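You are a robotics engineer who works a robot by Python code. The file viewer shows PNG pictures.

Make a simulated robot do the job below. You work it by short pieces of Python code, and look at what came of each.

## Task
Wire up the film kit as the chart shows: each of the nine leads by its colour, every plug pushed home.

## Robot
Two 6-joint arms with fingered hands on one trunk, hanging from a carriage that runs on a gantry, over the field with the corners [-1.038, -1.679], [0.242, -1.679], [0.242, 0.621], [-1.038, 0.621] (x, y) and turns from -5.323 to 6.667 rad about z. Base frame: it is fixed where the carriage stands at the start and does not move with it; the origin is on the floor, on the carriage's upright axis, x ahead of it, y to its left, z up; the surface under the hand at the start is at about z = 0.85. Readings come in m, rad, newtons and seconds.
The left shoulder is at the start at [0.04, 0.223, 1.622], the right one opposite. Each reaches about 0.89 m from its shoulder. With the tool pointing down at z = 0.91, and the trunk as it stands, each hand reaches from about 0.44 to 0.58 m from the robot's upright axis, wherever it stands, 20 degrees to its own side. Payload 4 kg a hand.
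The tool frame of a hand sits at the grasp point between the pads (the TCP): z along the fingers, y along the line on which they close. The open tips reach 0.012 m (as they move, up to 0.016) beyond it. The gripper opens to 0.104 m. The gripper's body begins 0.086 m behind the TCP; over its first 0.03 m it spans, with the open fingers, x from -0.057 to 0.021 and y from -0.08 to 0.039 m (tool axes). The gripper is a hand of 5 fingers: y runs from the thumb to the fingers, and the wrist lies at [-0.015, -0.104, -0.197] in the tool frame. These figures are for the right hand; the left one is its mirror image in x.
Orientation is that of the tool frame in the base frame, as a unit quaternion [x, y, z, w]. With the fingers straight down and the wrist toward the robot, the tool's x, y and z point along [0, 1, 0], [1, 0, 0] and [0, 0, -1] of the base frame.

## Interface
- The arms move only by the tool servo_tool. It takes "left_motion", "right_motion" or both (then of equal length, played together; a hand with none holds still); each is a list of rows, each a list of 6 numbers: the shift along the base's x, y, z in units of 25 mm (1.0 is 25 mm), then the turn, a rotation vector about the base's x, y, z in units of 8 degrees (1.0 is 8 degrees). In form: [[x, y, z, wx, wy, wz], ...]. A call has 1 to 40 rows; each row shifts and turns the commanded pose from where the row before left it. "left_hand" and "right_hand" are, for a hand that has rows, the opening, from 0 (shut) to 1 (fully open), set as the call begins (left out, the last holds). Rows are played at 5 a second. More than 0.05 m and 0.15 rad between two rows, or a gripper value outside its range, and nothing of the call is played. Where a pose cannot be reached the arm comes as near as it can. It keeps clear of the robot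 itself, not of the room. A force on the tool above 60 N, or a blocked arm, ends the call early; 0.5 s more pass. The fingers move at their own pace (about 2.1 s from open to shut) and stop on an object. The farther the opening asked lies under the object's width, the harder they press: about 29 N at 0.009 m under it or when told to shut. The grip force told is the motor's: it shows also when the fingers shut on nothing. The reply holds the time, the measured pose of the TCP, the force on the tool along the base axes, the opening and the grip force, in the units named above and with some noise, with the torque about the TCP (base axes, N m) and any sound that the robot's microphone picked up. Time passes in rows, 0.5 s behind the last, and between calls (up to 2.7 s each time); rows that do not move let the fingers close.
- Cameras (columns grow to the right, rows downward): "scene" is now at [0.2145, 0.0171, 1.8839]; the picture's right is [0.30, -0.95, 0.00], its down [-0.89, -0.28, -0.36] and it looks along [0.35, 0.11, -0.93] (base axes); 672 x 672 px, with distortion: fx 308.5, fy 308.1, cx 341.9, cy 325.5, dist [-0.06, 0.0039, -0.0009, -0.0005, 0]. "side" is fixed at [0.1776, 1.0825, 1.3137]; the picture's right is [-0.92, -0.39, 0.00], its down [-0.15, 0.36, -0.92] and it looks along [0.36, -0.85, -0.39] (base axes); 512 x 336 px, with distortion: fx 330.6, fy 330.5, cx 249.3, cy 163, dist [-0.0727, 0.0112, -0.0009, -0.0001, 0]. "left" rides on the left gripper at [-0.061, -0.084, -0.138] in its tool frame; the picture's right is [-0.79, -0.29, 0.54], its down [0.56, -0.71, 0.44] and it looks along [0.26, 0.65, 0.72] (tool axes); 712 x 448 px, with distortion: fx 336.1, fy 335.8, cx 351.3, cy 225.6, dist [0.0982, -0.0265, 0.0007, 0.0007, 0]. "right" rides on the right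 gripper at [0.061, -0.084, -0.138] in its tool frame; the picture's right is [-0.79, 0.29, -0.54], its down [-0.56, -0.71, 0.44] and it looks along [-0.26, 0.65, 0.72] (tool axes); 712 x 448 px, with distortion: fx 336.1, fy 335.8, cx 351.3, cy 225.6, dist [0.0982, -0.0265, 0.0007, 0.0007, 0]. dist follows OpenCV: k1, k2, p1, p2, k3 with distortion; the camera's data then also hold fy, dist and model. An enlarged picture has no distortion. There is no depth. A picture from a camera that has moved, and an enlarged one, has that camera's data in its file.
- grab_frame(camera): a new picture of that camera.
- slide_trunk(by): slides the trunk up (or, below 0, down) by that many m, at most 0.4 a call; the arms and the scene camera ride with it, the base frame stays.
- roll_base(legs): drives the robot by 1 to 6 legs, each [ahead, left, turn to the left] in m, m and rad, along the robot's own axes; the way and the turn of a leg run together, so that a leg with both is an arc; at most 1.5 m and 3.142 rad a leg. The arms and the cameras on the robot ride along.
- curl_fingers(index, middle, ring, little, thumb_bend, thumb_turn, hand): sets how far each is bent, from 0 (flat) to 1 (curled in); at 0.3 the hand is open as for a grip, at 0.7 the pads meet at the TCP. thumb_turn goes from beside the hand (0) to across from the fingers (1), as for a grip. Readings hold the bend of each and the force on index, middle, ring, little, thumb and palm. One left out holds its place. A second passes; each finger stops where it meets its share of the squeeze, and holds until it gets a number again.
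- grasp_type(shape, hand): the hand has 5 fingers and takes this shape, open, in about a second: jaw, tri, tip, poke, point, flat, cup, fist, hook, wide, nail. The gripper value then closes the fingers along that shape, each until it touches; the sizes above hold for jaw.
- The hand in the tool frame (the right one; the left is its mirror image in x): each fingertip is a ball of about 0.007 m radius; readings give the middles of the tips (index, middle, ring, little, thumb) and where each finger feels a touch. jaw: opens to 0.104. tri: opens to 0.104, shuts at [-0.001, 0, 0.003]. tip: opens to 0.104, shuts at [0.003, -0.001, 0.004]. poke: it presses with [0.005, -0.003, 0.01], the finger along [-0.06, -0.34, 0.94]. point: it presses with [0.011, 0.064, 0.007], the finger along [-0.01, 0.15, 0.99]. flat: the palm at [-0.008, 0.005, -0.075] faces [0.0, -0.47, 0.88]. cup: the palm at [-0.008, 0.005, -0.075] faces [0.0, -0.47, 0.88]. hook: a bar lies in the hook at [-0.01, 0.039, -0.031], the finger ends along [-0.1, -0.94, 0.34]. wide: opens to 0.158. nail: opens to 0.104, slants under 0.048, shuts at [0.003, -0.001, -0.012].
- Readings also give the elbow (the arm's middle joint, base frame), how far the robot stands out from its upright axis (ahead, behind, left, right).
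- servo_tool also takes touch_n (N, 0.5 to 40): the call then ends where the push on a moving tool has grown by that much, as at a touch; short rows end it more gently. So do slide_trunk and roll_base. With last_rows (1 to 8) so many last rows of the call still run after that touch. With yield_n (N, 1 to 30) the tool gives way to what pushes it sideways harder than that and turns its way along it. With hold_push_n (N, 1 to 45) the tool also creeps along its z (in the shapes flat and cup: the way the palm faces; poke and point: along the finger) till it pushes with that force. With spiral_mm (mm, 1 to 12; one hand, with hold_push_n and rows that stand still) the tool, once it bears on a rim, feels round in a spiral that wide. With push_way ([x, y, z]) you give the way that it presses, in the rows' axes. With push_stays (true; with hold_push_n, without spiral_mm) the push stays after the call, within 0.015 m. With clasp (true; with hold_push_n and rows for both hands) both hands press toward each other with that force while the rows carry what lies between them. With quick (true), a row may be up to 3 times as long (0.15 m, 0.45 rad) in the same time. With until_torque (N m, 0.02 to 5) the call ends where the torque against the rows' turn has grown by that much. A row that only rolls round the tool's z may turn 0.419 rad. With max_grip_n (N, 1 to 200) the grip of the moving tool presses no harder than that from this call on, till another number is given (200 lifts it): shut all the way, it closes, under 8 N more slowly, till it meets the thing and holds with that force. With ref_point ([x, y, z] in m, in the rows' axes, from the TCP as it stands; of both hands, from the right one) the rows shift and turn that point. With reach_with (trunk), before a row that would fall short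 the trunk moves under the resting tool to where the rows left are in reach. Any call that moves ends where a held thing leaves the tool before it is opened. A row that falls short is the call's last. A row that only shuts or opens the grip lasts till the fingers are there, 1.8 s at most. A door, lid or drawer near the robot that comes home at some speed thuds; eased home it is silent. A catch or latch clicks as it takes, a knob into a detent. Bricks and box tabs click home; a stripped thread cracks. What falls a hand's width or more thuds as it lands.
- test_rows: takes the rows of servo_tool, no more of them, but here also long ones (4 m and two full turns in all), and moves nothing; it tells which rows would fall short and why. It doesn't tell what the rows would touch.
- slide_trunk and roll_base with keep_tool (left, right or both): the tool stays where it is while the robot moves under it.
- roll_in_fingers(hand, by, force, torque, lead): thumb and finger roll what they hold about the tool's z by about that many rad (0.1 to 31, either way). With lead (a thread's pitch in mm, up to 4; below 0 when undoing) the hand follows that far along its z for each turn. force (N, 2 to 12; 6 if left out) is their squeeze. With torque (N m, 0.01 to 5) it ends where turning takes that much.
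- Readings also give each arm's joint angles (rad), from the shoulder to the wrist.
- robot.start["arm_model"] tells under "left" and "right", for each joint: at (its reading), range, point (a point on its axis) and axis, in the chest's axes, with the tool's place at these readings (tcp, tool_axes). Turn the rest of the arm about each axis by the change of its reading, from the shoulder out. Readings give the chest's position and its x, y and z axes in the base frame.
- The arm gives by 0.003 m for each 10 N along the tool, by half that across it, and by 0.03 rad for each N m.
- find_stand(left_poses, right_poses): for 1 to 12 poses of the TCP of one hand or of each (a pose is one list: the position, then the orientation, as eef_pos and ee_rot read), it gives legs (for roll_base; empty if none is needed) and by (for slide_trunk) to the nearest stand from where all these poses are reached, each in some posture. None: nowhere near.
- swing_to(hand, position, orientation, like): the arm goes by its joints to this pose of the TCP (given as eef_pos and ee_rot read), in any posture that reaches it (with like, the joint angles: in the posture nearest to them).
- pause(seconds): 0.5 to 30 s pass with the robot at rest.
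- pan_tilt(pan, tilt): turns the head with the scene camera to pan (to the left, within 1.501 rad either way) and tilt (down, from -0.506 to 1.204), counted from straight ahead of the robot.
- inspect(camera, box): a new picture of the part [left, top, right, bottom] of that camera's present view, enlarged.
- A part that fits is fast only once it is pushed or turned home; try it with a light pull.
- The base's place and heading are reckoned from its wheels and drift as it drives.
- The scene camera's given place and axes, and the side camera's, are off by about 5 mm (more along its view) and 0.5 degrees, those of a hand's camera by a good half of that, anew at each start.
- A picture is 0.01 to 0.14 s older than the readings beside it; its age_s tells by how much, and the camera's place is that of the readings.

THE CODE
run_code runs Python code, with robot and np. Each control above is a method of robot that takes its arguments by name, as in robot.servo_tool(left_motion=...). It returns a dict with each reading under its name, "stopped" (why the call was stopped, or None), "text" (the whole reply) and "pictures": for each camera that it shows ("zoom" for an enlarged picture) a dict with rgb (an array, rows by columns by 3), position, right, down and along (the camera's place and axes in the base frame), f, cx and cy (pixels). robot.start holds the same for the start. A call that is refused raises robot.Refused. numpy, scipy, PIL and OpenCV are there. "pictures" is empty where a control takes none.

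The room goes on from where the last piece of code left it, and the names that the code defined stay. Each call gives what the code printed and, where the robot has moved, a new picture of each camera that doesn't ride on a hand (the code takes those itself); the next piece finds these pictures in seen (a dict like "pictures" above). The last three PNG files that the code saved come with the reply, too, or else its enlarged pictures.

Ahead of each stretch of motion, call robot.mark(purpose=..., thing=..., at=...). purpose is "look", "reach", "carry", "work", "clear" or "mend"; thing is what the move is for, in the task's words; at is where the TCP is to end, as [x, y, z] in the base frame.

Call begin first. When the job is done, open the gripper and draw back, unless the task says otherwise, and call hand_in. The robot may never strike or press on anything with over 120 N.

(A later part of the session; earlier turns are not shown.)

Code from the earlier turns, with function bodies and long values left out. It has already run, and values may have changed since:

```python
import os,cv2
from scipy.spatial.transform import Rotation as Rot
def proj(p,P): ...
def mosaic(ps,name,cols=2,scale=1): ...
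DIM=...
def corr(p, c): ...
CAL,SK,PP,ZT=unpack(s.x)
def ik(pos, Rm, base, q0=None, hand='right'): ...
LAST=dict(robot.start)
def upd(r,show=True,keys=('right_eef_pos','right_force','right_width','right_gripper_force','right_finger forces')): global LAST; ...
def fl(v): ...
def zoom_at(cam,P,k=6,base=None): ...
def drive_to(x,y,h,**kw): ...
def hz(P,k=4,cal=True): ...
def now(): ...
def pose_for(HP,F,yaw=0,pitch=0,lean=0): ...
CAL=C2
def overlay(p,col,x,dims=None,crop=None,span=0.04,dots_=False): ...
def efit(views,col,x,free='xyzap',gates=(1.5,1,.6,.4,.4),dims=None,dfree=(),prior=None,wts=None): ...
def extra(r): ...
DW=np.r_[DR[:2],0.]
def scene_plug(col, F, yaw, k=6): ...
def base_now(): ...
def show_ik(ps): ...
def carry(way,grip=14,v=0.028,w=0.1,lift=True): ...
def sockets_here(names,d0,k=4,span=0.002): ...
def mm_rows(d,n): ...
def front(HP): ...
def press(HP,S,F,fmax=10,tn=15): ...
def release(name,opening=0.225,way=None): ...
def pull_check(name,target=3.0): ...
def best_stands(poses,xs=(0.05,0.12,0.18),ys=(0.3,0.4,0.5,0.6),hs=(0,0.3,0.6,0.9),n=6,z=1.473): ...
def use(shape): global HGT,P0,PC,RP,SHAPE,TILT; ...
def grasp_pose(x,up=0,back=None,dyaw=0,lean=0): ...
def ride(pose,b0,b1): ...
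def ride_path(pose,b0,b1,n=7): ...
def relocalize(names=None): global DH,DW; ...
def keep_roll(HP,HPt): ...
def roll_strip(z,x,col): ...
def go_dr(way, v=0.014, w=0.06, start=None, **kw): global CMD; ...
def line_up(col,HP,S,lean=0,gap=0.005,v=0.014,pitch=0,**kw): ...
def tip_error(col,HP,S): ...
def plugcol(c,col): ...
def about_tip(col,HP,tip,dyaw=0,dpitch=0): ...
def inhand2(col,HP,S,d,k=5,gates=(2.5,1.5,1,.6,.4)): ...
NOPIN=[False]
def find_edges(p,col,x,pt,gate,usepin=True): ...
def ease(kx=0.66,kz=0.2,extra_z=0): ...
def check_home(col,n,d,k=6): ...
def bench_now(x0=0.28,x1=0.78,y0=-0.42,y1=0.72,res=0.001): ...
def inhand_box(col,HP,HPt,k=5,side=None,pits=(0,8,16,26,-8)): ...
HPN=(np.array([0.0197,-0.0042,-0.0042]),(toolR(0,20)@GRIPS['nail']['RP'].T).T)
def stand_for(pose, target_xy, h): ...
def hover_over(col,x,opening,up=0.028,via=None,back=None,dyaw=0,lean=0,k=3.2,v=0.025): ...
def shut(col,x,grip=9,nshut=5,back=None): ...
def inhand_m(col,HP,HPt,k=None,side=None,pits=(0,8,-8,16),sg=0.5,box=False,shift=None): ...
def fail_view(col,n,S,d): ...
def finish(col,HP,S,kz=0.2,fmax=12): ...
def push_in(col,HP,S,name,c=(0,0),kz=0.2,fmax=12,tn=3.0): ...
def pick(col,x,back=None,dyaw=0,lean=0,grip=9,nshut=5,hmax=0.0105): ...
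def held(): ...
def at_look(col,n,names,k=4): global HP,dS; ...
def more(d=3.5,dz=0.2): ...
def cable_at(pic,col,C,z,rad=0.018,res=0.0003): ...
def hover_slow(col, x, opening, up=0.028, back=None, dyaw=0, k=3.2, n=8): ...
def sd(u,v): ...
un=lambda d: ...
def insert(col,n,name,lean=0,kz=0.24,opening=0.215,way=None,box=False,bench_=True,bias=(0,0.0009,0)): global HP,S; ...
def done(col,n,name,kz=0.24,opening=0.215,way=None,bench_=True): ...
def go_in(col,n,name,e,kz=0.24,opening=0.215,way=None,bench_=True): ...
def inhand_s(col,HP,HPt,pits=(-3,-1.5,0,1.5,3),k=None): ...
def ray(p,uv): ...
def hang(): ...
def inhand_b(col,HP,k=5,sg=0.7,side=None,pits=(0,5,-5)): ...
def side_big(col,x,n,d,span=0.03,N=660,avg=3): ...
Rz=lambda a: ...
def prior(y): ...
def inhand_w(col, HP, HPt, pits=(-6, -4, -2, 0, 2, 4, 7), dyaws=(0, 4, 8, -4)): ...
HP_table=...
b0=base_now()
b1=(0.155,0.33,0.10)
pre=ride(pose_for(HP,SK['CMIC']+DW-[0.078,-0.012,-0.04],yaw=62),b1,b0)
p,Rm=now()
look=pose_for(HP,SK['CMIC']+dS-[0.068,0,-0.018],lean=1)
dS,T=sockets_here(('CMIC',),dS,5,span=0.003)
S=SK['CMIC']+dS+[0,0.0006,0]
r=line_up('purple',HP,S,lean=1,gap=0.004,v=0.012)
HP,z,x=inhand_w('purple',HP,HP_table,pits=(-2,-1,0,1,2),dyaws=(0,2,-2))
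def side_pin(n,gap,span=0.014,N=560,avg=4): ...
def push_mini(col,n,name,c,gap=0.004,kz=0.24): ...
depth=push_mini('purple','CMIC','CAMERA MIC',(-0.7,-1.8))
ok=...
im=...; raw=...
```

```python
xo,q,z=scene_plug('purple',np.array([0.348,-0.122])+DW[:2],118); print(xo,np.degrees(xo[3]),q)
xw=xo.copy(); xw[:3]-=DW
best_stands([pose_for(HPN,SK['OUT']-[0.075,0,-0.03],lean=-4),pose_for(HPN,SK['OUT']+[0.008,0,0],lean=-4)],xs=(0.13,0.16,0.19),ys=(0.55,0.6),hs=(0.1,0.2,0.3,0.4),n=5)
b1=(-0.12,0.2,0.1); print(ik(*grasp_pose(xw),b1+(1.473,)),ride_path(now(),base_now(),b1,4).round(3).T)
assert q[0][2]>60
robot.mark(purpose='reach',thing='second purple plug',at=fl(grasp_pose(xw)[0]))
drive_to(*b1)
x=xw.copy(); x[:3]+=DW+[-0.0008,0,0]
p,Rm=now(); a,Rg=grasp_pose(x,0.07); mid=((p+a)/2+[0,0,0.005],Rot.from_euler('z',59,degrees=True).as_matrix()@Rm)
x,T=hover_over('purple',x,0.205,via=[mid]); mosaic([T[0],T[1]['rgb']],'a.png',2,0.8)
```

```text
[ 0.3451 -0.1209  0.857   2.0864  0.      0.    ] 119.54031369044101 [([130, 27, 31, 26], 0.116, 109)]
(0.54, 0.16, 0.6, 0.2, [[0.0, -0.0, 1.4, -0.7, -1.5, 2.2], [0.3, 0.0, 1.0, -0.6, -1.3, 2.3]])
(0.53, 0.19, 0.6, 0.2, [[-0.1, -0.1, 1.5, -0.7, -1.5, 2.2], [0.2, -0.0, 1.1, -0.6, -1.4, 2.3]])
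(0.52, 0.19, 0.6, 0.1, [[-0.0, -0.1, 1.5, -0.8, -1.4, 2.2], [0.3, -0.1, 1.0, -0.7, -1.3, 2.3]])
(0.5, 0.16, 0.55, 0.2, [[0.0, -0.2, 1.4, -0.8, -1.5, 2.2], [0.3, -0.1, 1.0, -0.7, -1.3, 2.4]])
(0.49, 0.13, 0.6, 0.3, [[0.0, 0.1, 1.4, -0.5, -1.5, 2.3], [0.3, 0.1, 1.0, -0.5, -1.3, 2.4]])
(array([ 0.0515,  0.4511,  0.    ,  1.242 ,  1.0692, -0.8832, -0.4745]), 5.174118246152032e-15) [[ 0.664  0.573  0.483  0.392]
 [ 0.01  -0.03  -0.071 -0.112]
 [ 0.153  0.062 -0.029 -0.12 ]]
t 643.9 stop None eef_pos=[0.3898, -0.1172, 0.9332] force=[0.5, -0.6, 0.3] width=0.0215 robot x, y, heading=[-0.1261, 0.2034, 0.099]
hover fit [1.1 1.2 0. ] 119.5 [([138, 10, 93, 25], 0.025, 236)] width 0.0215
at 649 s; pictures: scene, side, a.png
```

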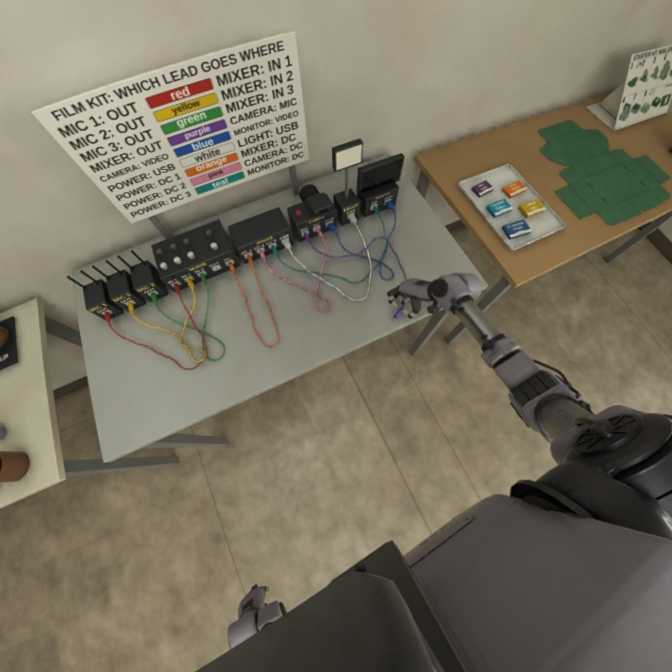

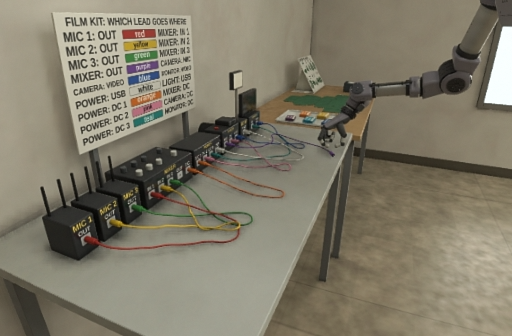

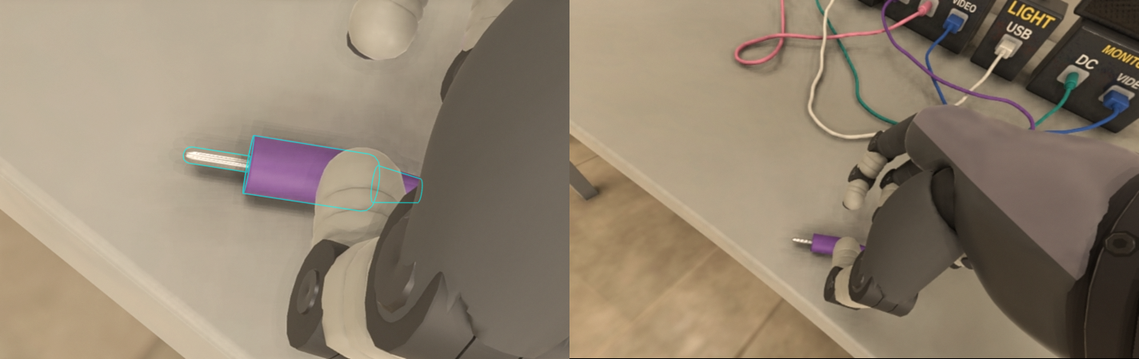

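```python
HP,zg,y=pick('purple',x); HP_table=HP
assert abs(HP[0][0]-0.02)<0.004 and HP[1][0,0]>0.87
b0=base_now(); b1=(0.16,0.595,0.17)
pre=ride(pose_for(HP,SK['OUT']+DW-[0.085,0.01,-0.11],yaw=60),b1,b0); print(pre[0],now()[0]); show_ik([pre]); print(ride_path(pre,b0,b1,5).round(3).T)
robot.mark(purpose='carry',thing='second purple plug to MIXER OUT',at=fl(pose_for(HP,SK['OUT']+DW)[0]))
p,Rm=now(); r=carry([(p+[0.004,0.008,0.05],Rm),pre],v=0.024); print(held())
drive_to(*b1); print(held())
try: DWf=relocalize()
except Exception as ex: print('reloc',ex)
dS=np.array([-0.0025,-0.0002,0])
look=pose_for(HP,SK['OUT']+dS-[0.068,0,-0.025],lean=-4)
r=carry([look],lift=False,v=0.02); print(held())
HP,z,x=inhand_w('purple',HP,HP_table); dS,T=sockets_here(('OUT',),dS,5,span=0.003)
mosaic([overlay(z,'purple',x,crop=408,span=0.03),robot.grab_frame(camera='right')['pictures']['right']['rgb'][20:428,100:508],np.vstack(T)],'a.png',3,0.9); bench_now()
```

```text
down: tips above bench [8.1 8. ] [0.0, 0.0, 0.0, 0.0, 1.0, 0.0] True
t 654.1 stop None eef_pos=[0.3574, -0.134, 0.8449] force=[-0.8, 0.1, 3.5] width=0.0071 gripper_force=9.0 finger forces=[7.6, 0.0, 0.0, 0.0, 10.5, 0.0]
gripped [ 0.02   -0.0071 -0.0058] [ 0.8781 -0.3377  0.339 ] [([162, 16, 87, 33], 0.046, 233)] [array([ 0.0054,  0.0025, -0.0119]), array([ 0.0012, -0.0078, -0.01  ])] tips [0.0069 0.006 ]
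[ 0.3291 -0.1319  0.9881] [ 0.3557 -0.1341  0.8443]
[-0.24  0.22  0.    1.94 -0.23 -1.15  1.31] 0.0
[[ 0.329  0.409  0.487  0.564  0.638]
 [-0.132 -0.028  0.078  0.185  0.293]
 [-0.126 -0.052  0.02   0.091  0.16 ]]
t 658.2 stop None eef_pos=[0.3316, -0.1311, 0.9873] force=[-0.3, -0.6, -0.4] width=0.0062 gripper_force=6.1 finger forces=[5.3, 0.0, 0.0, 0.0, 5.1, 0.0]
True
t 661.6 stop None eef_pos=[0.6551, 0.3035, 0.9869] force=[-0.2, -0.8, -0.1] width=0.0062 robot x, y, heading=[0.1733, 0.5971, 0.182]
True
drift [-2.   0.5  0. ] heading -0.0 n 1
t 664.7 stop None eef_pos=[0.6478, 0.3201, 0.9021] force=[0.3, 0.3, -1.1] width=0.0065 gripper_force=6.3 finger forces=[6.1, 0.0, 0.0, 0.1, 5.9, 0.1]
True
[(178, 0, [-4.8, -6.0]), (185, 0, [-4.0, -4.0]), (205, 26, [-3.2, -2.0]), (216, 40, [-2.3, 0.0]), (229, 41, [-1.5, 2.0]), (201, 41, [-0.7, 4.0]), (190, 40, [0.7, 7.0])]
sockets at [-2.  -1.  -1.6] [0.976] -> [-2.2 -0.7 -0.6]
at 665 s; pictures: scene, side, a.png, top.png
```

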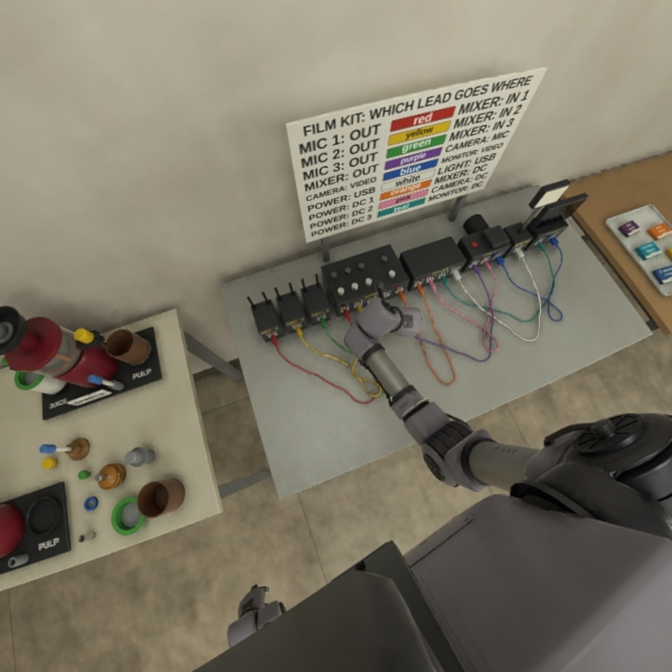

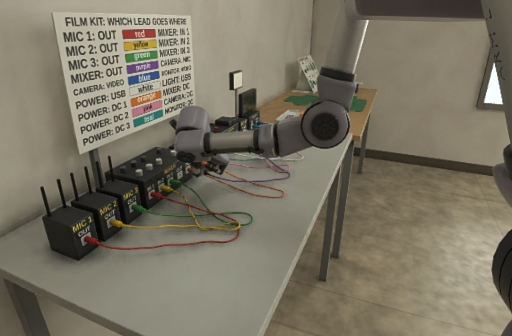

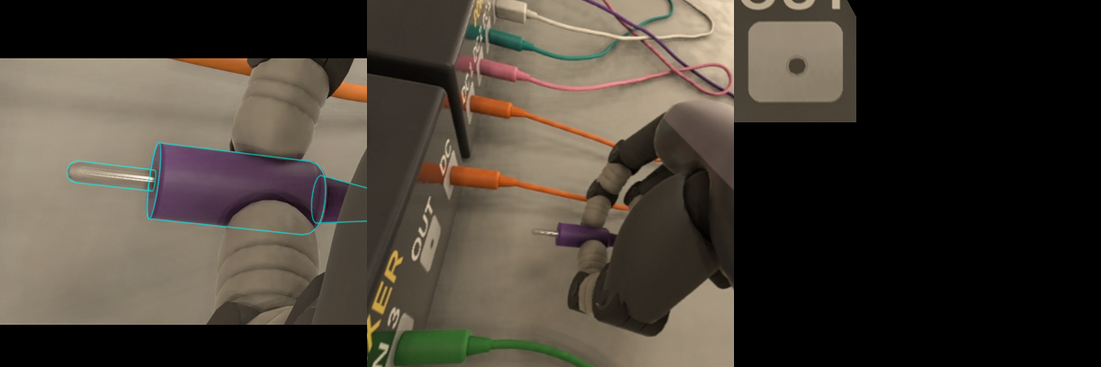

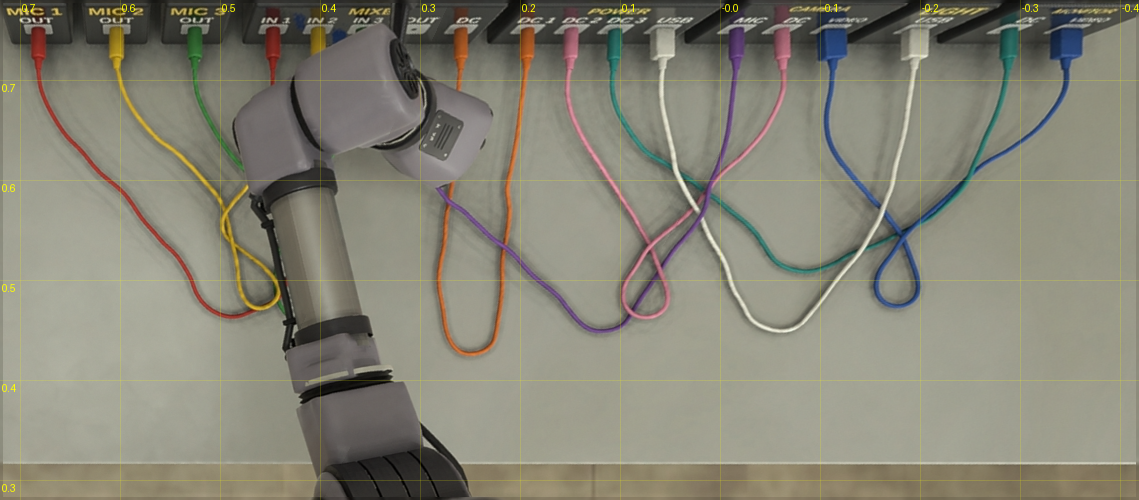

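```python
HP,z,x=inhand_w('purple',HP,HP_table,pits=(-0.7,),dyaws=(0,))
dS=np.array([-0.0021,-0.0009,-0.0012]); S=SK['OUT']+dS+[0,0.0006,0]
r=line_up('purple',HP,S,lean=-4,gap=0.004,v=0.012); print(r['right_force'],r['right_finger forces'])
HP,z,x=inhand_w('purple',HP,HP_table,pits=(-2,-1,0,1,2),dyaws=(0,2,-2)); e,yw,pt=tip_error('purple',HP,S)
raw,im=side_pin('OUT',0.004); mosaic([raw,im,overlay(z,'purple',x,crop=560,span=0.03)],'a.png',3,0.8)
```

```text
[(224, 40, [-1.8, 1.3])]
[-1.1, -0.2, -0.5] [6.0, 0.1, 0.1, 0.0, 6.0, 0.0]
[(210, 40, [-1.3, -1.8]), (221, 40, [-0.8, -0.8]), (225, 40, [-0.4, 0.2]), (213, 40, [0.1, 1.2]), (212, 41, [0.6, 2.2])]
tip-S [-4.  -0.1 -0.2] yaw,pitch 0.1 -0.0 reading-cmd [-4.   0.6 -0.2]
at 667 s; pictures: scene, side, a.png
```

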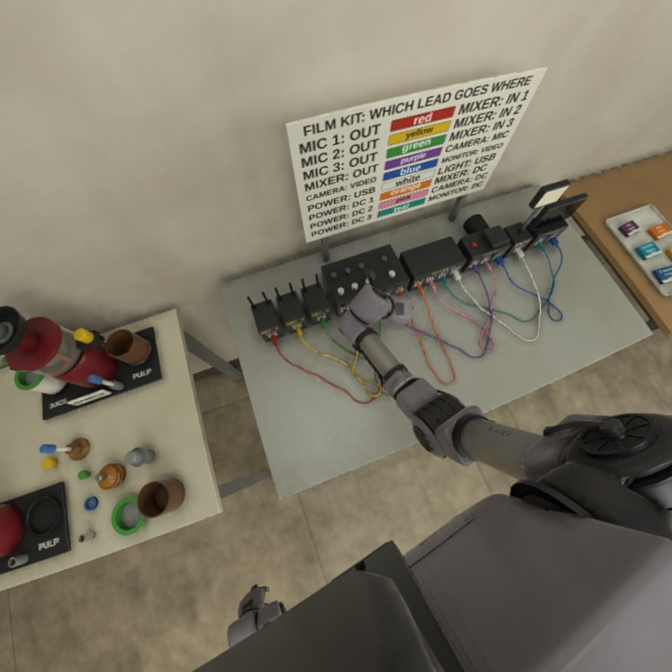

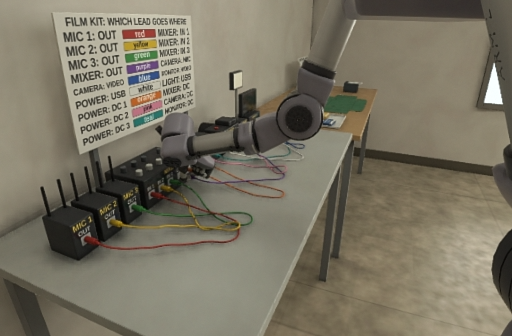

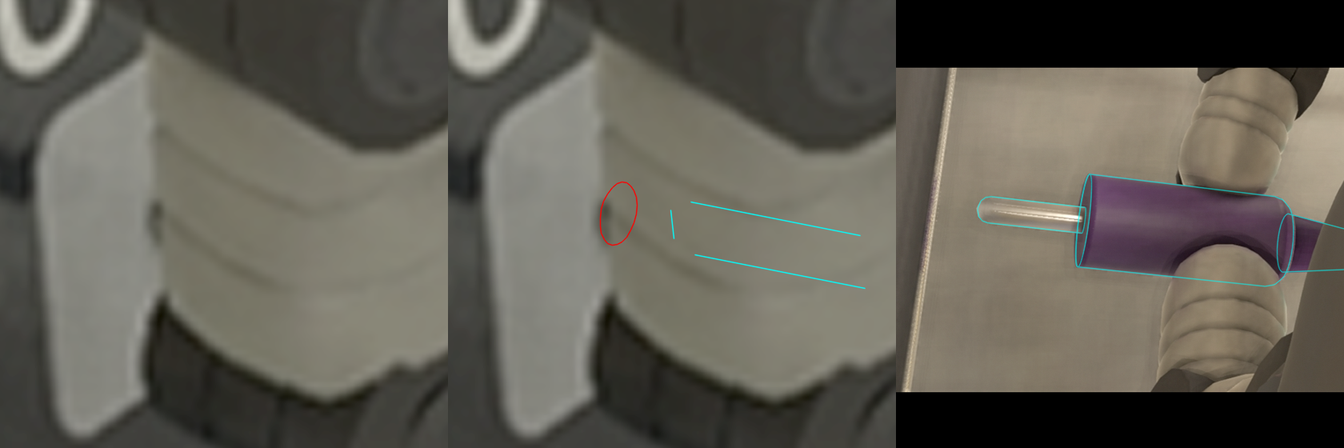

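```python
zs=[corr(zoom_at('side',SK['OUT']-[0.04,0,0],6),CAL['side']) for _ in range(3)]; zd=dict(zs[0]); zd['rgb']=np.mean([z_['rgb'].astype(float) for z_ in zs],0).astype('uint8')
xi_=np.r_[SK['OUT']-[0.018,0,0],0,0,0]; NOPIN[0]=True
for d0 in ([0,0,0],[-0.002,0,0.001],[-0.002,0,-0.001]):
    y,q=efit([zd],'purple',xi_+np.r_[d0,0,0,0],free='xz',gates=(2.5,2,1.5,1,.8)); print(((y[:3]-xi_[:3])*1000).round(2),q)
NOPIN[0]=False
g_=lambda im:(255*(im/255.)**0.7).astype('uint8')
mosaic([g_(overlay(zd,'purple',xi_,crop=600,span=0.035)),g_(overlay(zd,'purple',y,crop=600,span=0.035))],'a.png',2)
```

```text
[-0.08  0.   -0.68] [([41, 21, 27, 0], 0.234, 20)]
[ 0.02  0.   -0.71] [([40, 21, 27, 0], 0.226, 22)]
[ 0.04  0.   -0.72] [([40, 21, 27, 0], 0.221, 22)]
at 667 s; pictures: a.png
```

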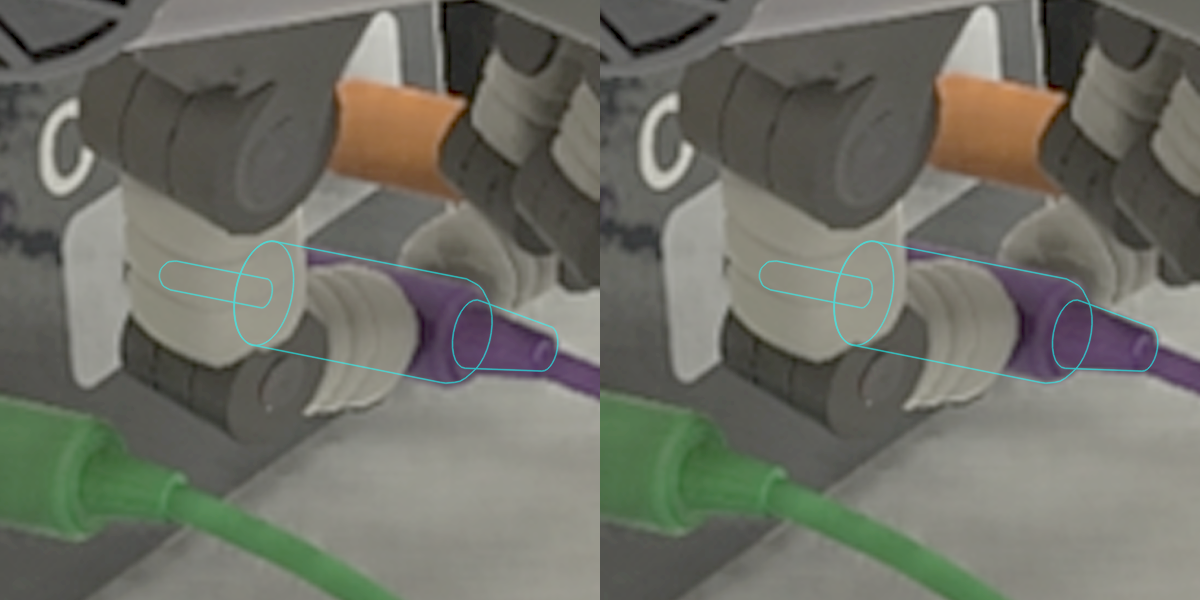

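```python
depth=push_mini('purple','OUT','MIXER OUT',(0.3,0.65))
ok=False
if depth>0.0015:
    ok=finish('purple',HP,S,0.24,12); print(LAST['right_finger forces'])
    if not ok and LAST['right_force'][0]<-6 and front(HP)[0]>S[0]-0.004: ok=more()
if ok: done('purple','OUT','MIXER OUT',0.24,0.175,[[-0.004,-0.001,0.02],[-0.05,0,0.055]])
else:
    raw,im=side_pin('OUT',0.0,span=0.035); mosaic([raw,im,hz(S-[0.015,0,0],4)['rgb']],'a.png',3,0.8)
print(ok)
```

```text
slid: front-S [-12.9  -0.7   1.8] depth 1.1 force [-2.1, -0.6, 0.4] stopped in row 10 (right hand): the force on the tool changed by as much as was asked; the commanded pose now lies on the row's line, as far along as the tool got []
False
at 669 s; pictures: scene, side, a.png
```

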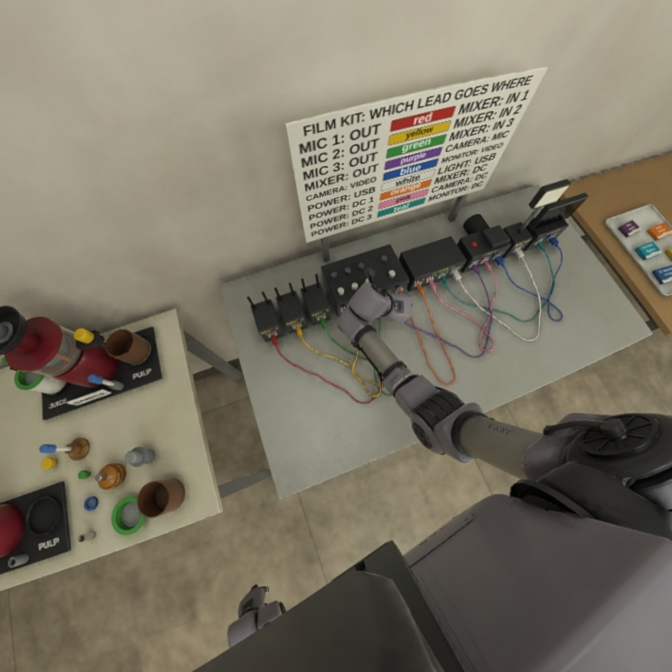

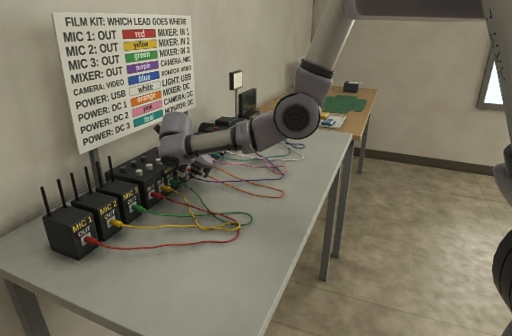

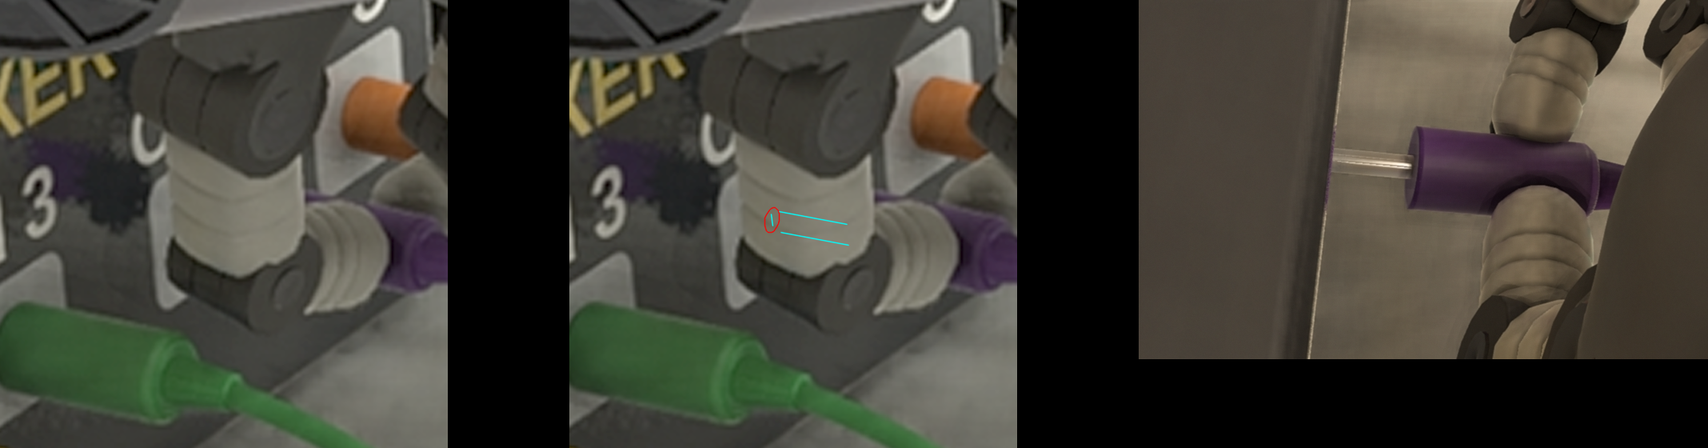

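```python
zs=[corr(zoom_at('side',SK['OUT']-[0.04,0,0],6),CAL['side']) for _ in range(3)]; zd=dict(zs[0]); zd['rgb']=np.mean([z_['rgb'].astype(float) for z_ in zs],0).astype('uint8')
xi_=np.r_[SK['OUT']-[0.014,0,0],0,0,0]; NOPIN[0]=True
for d0 in ([0,0,0],[0.002,0,0.0],[0.004,0,0]):
    y,q=efit([zd],'purple',xi_+np.r_[d0,0,0,0],free='xz',gates=(2.5,2,1.5,1,.8)); print(((y[:3]-xi_[:3])*1000).round(2),q)
NOPIN[0]=False
HPt_,z,x=inhand_w('purple',HP,HP_table,pits=(-2,0,2,4),dyaws=(0,2,-2))
mosaic([g_(overlay(zd,'purple',y,crop=600,span=0.035)),overlay(z,'purple',x,crop=600,span=0.03)],'a.png',2)
```

```text
[0.61 0.   1.2 ] [([37, 20, 28, 0], 0.2, 26)]
[0.61 0.   1.19] [([40, 20, 28, 0], 0.207, 26)]
[0.6 0.  1.2] [([37, 20, 26, 0], 0.193, 29)]
[(192, 40, [-0.0, -1.6]), (205, 40, [0.9, 0.4]), (189, 41, [1.8, 2.4]), (166, 40, [2.3, 4.4])]
at 669 s; pictures: a.png
```

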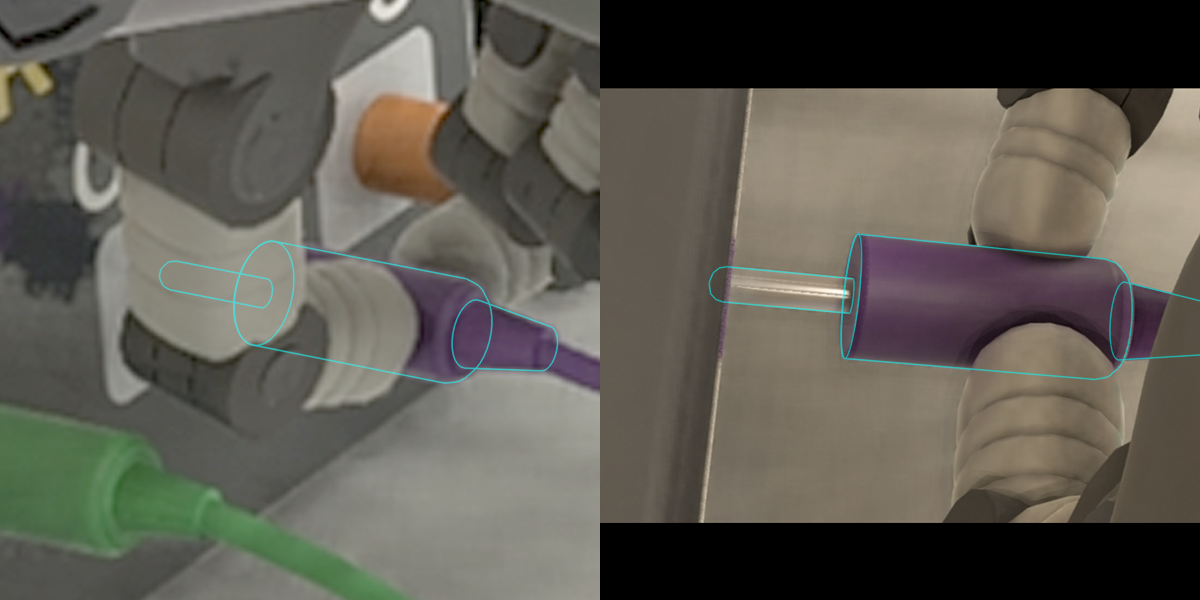

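```python
r=upd(robot.servo_tool(right_motion=mm_rows([-0.9,-0.5,-1.4],2)+mm_rows([3.2,0,0],4)+mm_rows([7,0,0],6),touch_n=3.5),False); F=front(HP); print(((F-S)*1000).round(1),r['right_force'],r['stopped'],extra(r))
def side_depth(n):
    zs=[corr(zoom_at('side',SK[n]-[0.04,0,0],6),CAL['side']) for _ in range(3)]; zd=dict(zs[0]); zd['rgb']=np.mean([z_['rgb'].astype(float) for z_ in zs],0).astype('uint8')
    xi_=np.r_[SK[n]-[0.014,0,0],0,0,0]; NOPIN[0]=True; res=[]
    for dx in (0,0.002,0.004,0.006):
        y,q=efit([zd],'purple',xi_+[dx,0,0,0,0,0],free='xz',gates=(2.5,2,1.5,1,.8)); res.append((q[0][2],y)); print(((y[:3]-xi_[:3])*1000).round(2),q)
    NOPIN[0]=False; y=max(res,key=lambda a:a[0])[1]
    return y[0]-xi_[0],g_(overlay(zd,'purple',y,crop=448,span=0.035))
dep,im=side_depth('OUT'); mosaic([im,hz(S-[0.015,0,0],4)['rgb']],'a.png',2,0.8)
```

```text
[-9.4 -0.7 -0.3] [-0.8, -0.3, 0.5] stopped in row 12 (right hand): the force on the tool changed by as much as was asked; the commanded pose now lies on the row's line, as far along as the tool got []
[ 6.23  0.   -0.97] [([33, 21, 25, 0], 0.198, 22)]
[ 6.35  0.   -0.98] [([32, 21, 25, 0], 0.201, 20)]
[ 6.26  0.   -0.97] [([33, 21, 26, 0], 0.202, 22)]
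[ 6.43  0.   -0.97] [([32, 21, 25, 0], 0.196, 19)]
at 672 s; pictures: scene, side, a.png
```

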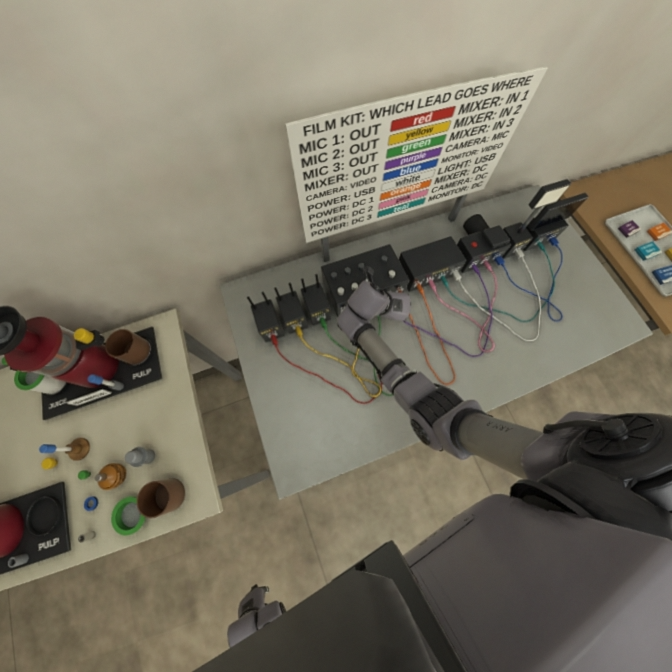

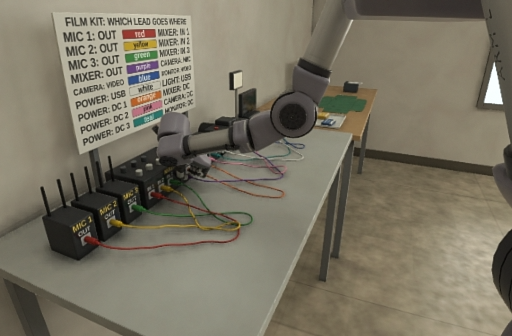

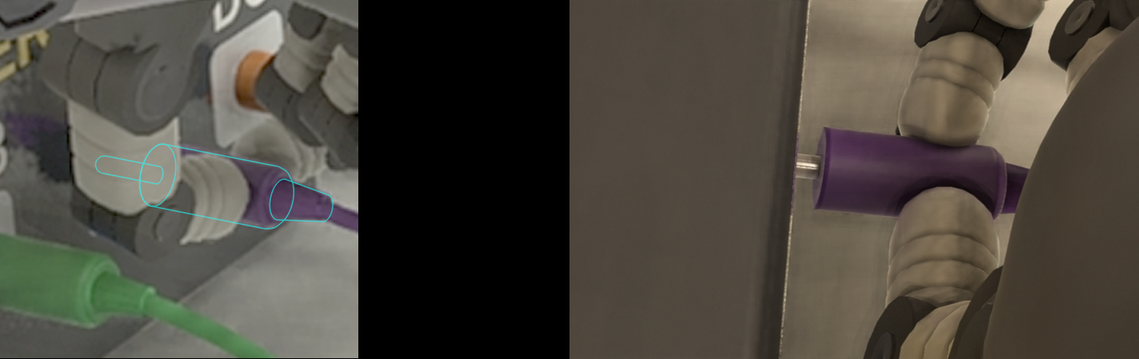

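```python
left=14-dep*1000; r=upd(robot.servo_tool(right_motion=mm_rows([left+0.72*11,0,0.26*11+0.5],12),touch_n=15),False); print(((front(HP)-S)*1000).round(1),r['right_force'],r['right_finger forces'],extra(r))
ok='snap' in r['text']
if not ok and LAST['right_force'][0]<-6: ok=more()
if ok: done('purple','OUT','MIXER OUT',0.24,0.175,[[-0.004,-0.001,0.02],[-0.05,0,0.055]])
else:
    dep,im=side_depth('OUT'); mosaic([im,hz(S-[0.015,0,0],4)['rgb']],'a.png',2,0.8)
print(ok)
```

```text
[ 2.8 -1.2  1.5] [-8.5, -1.1, -1.2] [12.9, 0.1, 0.0, 0.0, 13.5, 0.1] ['heard: snap']
eased [-0.3, 0.7, -1.1] []
t 679.5 stop None eef_pos=[0.664, 0.3184, 0.9335] force=[-0.8, -0.7, -0.3] width=0.0186 gripper_force=0.0 finger forces=[0.0, 0.1, 0.0, 0.0, 0.0, 0.1]
[]
home: front-S [ 0.  -2.3 -1. ] [-0.9 -1.9] [([226, 53, 0, 0], 0.051, 242)]
True
at 679 s; pictures: scene, side, a.png, top.png
```

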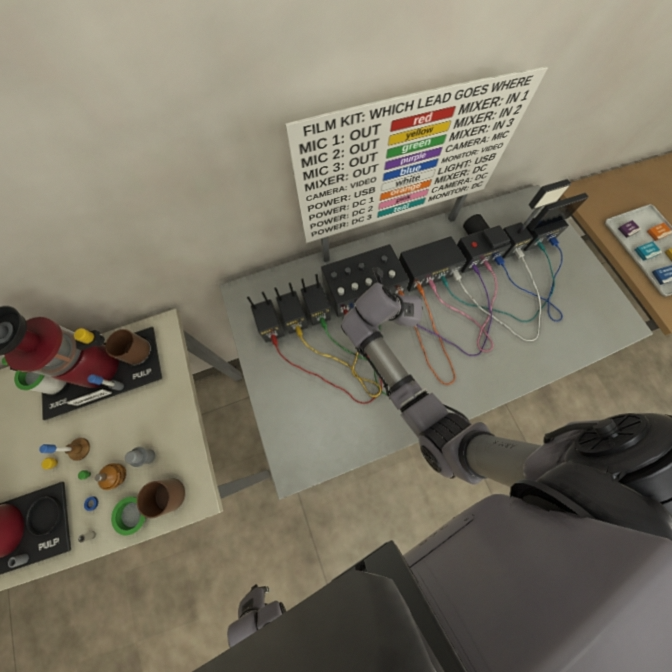

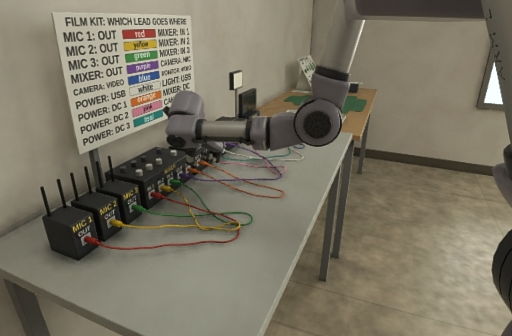

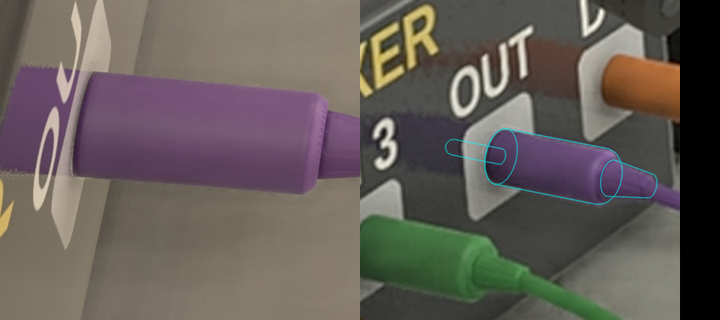

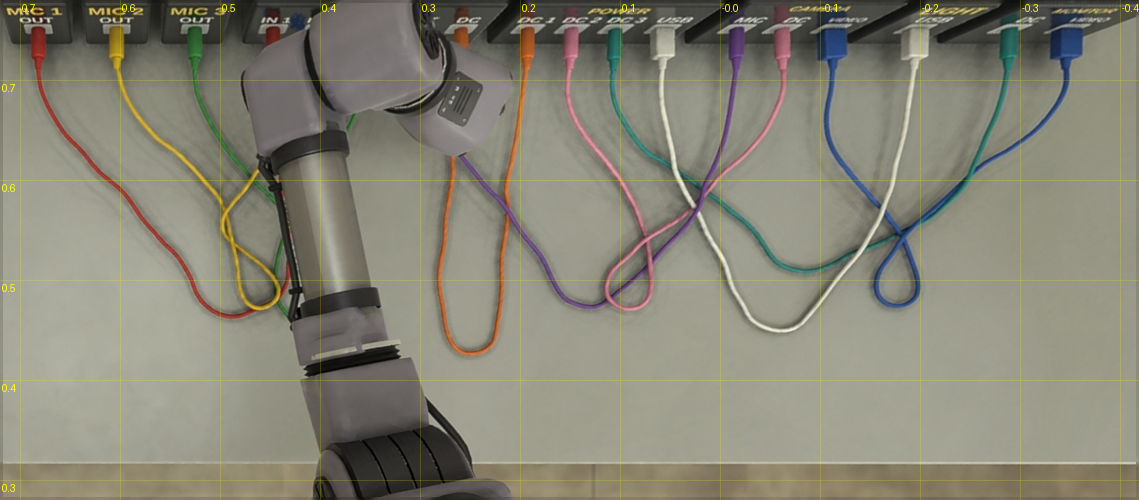

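```python
PL={'MIC1':'red','MIC2':'yellow','MIC3':'green','IN1':'red','IN2':'yellow','IN3':'green','OUT':'purple','MDC':'orange','DC1':'orange','DC2':'pink','DC3':'teal','PUSB':'white','CMIC':'purple','CDC':'pink','CVID':'blue','LUSB':'white','NDC':'teal','NVID':'blue'}
def crop_at(z,P,span,N=300,gam=0.7):
    c=proj(z,P)[0]; s_=z['f']/np.dot(P-z['position'],z['along'])*span; k=N/2/s_
    M=np.array([[k,0,N/2-c[0]*k],[0,k,N/2-c[1]*k]]); return (255*(cv2.warpAffine(z['rgb'].astype('uint8'),M,(N,N),flags=cv2.INTER_CUBIC)/255.)**gam).astype('uint8')
ims=[]
for n in list(PL)[6:]:
    P=SK[n]+dS-[0.008,0,0]
    try: im=crop_at(hz(P,6),P,0.022)
    except Exception as ex: im=np.zeros((300,300,3),'uint8'); print(n,ex)
    im=np.ascontiguousarray(im); cv2.putText(im,n,(5,20),cv2.FONT_HERSHEY_SIMPLEX,0.6,(255,255,0),2); ims.append(im)
mosaic(ims,'a.png',4,1)
```

```text
at 679 s; pictures: a.png
```

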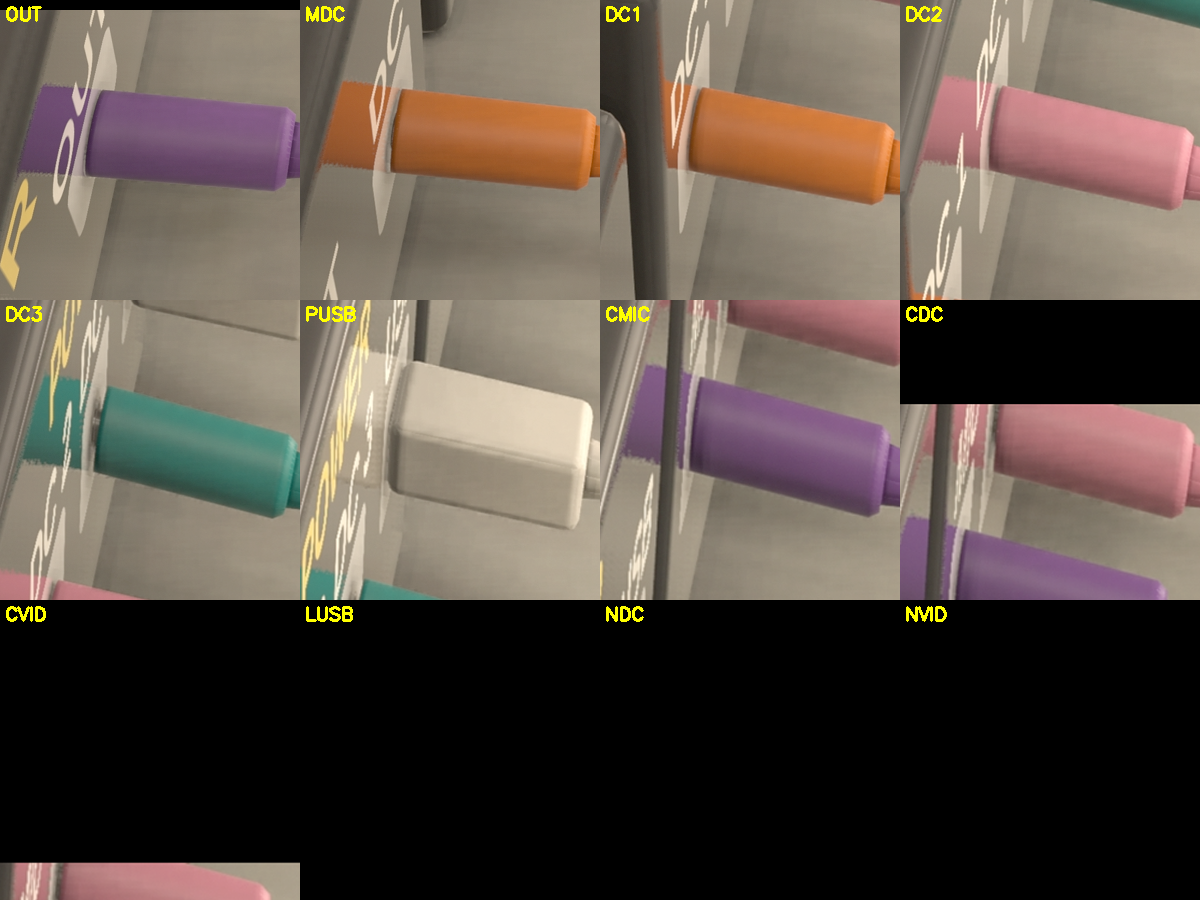

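```python
ims=[]
for n in ('MDC','DC1','DC2','DC3','CMIC','CDC'):
    P=SK[n]+dS-[0.002,0,0]; zz=[hz(P,6) for _ in range(3)]; z=dict(zz[0]); z['rgb']=np.mean([a['rgb'].astype(float) for a in zz],0)
    im=np.ascontiguousarray(crop_at(z,P,0.010,N=400)); cv2.putText(im,n,(5,20),cv2.FONT_HERSHEY_SIMPLEX,0.6,(255,255,0),2); ims.append(im)
    z=hz(SK[n]+dS-[0.012,0,0],6); NOPIN[0]=True
    x,q=efit([z],PL[n],np.r_[SK[n]+dS-[0.0005,0,0],0,0,0],gates=(2.5,2,1.5,1,.6,.4)); NOPIN[0]=False; print(n,((x[:3]-SK[n]-dS)*1000).round(1),np.degrees(x[3:5]).round(1),q)
mosaic(ims,'a.png',3,1)
```

```text
MDC [-0.2 -1.4  1.5] [5.2 7.9] [([216, 48, 0, 4], 0.042, 262)]
DC1 [-0.1 -1.8  0.8] [-2.   0.4] [([218, 53, 0, 0], 0.021, 262)]
DC2 [-0.  -2.4  0.1] [-2.6  0.7] [([213, 54, 0, 0], 0.014, 261)]
DC3 [-0.6 -4.2 -1.5] [-2.9  1.7] [([219, 54, 0, 0], 0.031, 265)]
CMIC [ 0.3 -4.9 -0.9] [-2.8 -0.7] [([217, 58, 0, 0], 0.03, 266)]
CDC [-0.3 -1.6  1.2] [1.4 1.3] [([144, 59, 0, 0], 0.033, 184)]
at 679 s; pictures: a.png
```

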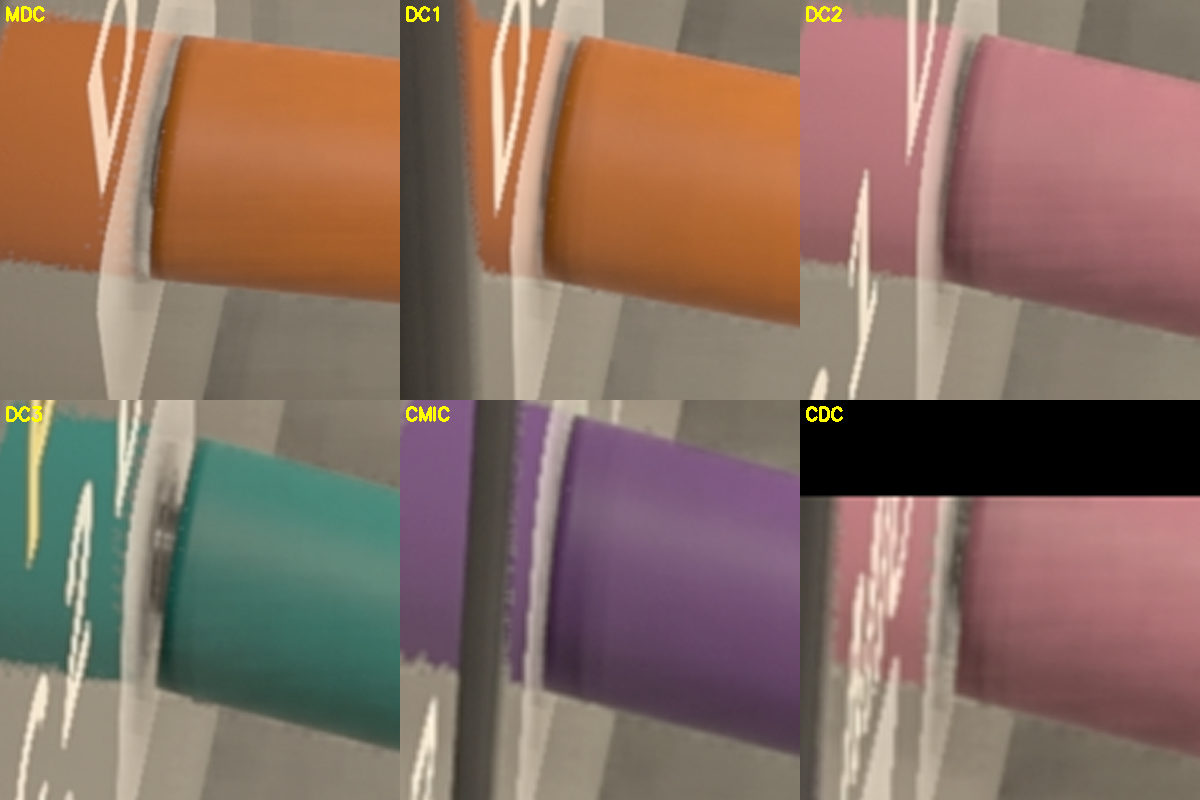

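```python
def side_check(names,N=260):
    ims=[]
    for n in names:
        P=SK[n]-[0.014,0,0]; zs=[corr(zoom_at('side',P,6),CAL['side']) for _ in range(2)]; zd=dict(zs[0]); zd['rgb']=np.mean([z_['rgb'].astype(float) for z_ in zs],0).astype('uint8')
        NOPIN[0]=True; x0=np.r_[SK[n],0,0,0]
        try: y,q=efit([zd],PL[n],x0,free='xzp',gates=(2.5,2,1.5,1,.8))
        except Exception as ex: y,q=x0,str(ex)
        NOPIN[0]=False; print(n,((y[:3]-SK[n])*1000).round(2)[[0,2]],round(np.degrees(y[4]),1),q)
        im=np.ascontiguousarray(crop_at(zd,P,0.028,N=N)); cv2.putText(im,n,(5,20),cv2.FONT_HERSHEY_SIMPLEX,0.6,(255,255,0),2); ims.append(im)
    return ims
mosaic(side_check(list(PL),N=230),'a.png',6,1)
```

```text
MIC1 [ 0.15 -0.13] 0.9 [([171, 19, 45, 0], 0.129, 106)]
MIC2 [-0.12 -0.23] 0.1 [([157, 19, 52, 0], 0.12, 113)]
MIC3 [-0.08 -0.01] -0.0 [([148, 17, 36, 0], 0.124, 98)]
IN1 [-0.05 -0.16] 0.0 [([140, 19, 44, 0], 0.124, 95)]
IN2 [-0.26 -0.04] 0.0 [([135, 19, 55, 0], 0.141, 72)]
IN3 [-0.67 -0.  ] 0.4 [([131, 19, 43, 0], 0.122, 96)]
OUT [0.   0.14] 0.6 [([123, 20, 14, 0], 0.112, 81)]
MDC [-0.57  0.09] 1.4 [([117, 21, 18, 0], 0.094, 88)]
DC1 [ 0.11 -0.18] 2.0 [([97, 22, 14, 0], 0.136, 63)]
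DC2 [ 4.69 -1.32] 28.9 [([0, 0, 26, 0], 0.051, 18)]
DC3 [0.9  1.88] -27.4 [([0, 0, 21, 0], 0.127, 9)]
PUSB [0.23 0.32] 0.7 [([54, 16, 8], 0.221, 26)]
CMIC [0.07 0.29] 1.0 [([92, 17, 17, 0], 0.172, 47)]
CDC [ 1.56 -0.12] -18.2 [([0, 0, 16, 0], 0.149, 7)]
CVID [ 3.71 -5.78] 28.8 [([0, 0, 36], 0.174, 11)]
LUSB [-1.02  0.42] 3.5 [([44, 16, 24], 0.238, 25)]
NDC [-3.75 -5.17] 15.6 [([0, 0, 8, 0], 0.179, 3)]
NVID [-0.32 -3.25] 12.5 [([0, 0, 6], 0.037, 6)]
at 679 s; pictures: a.png
```

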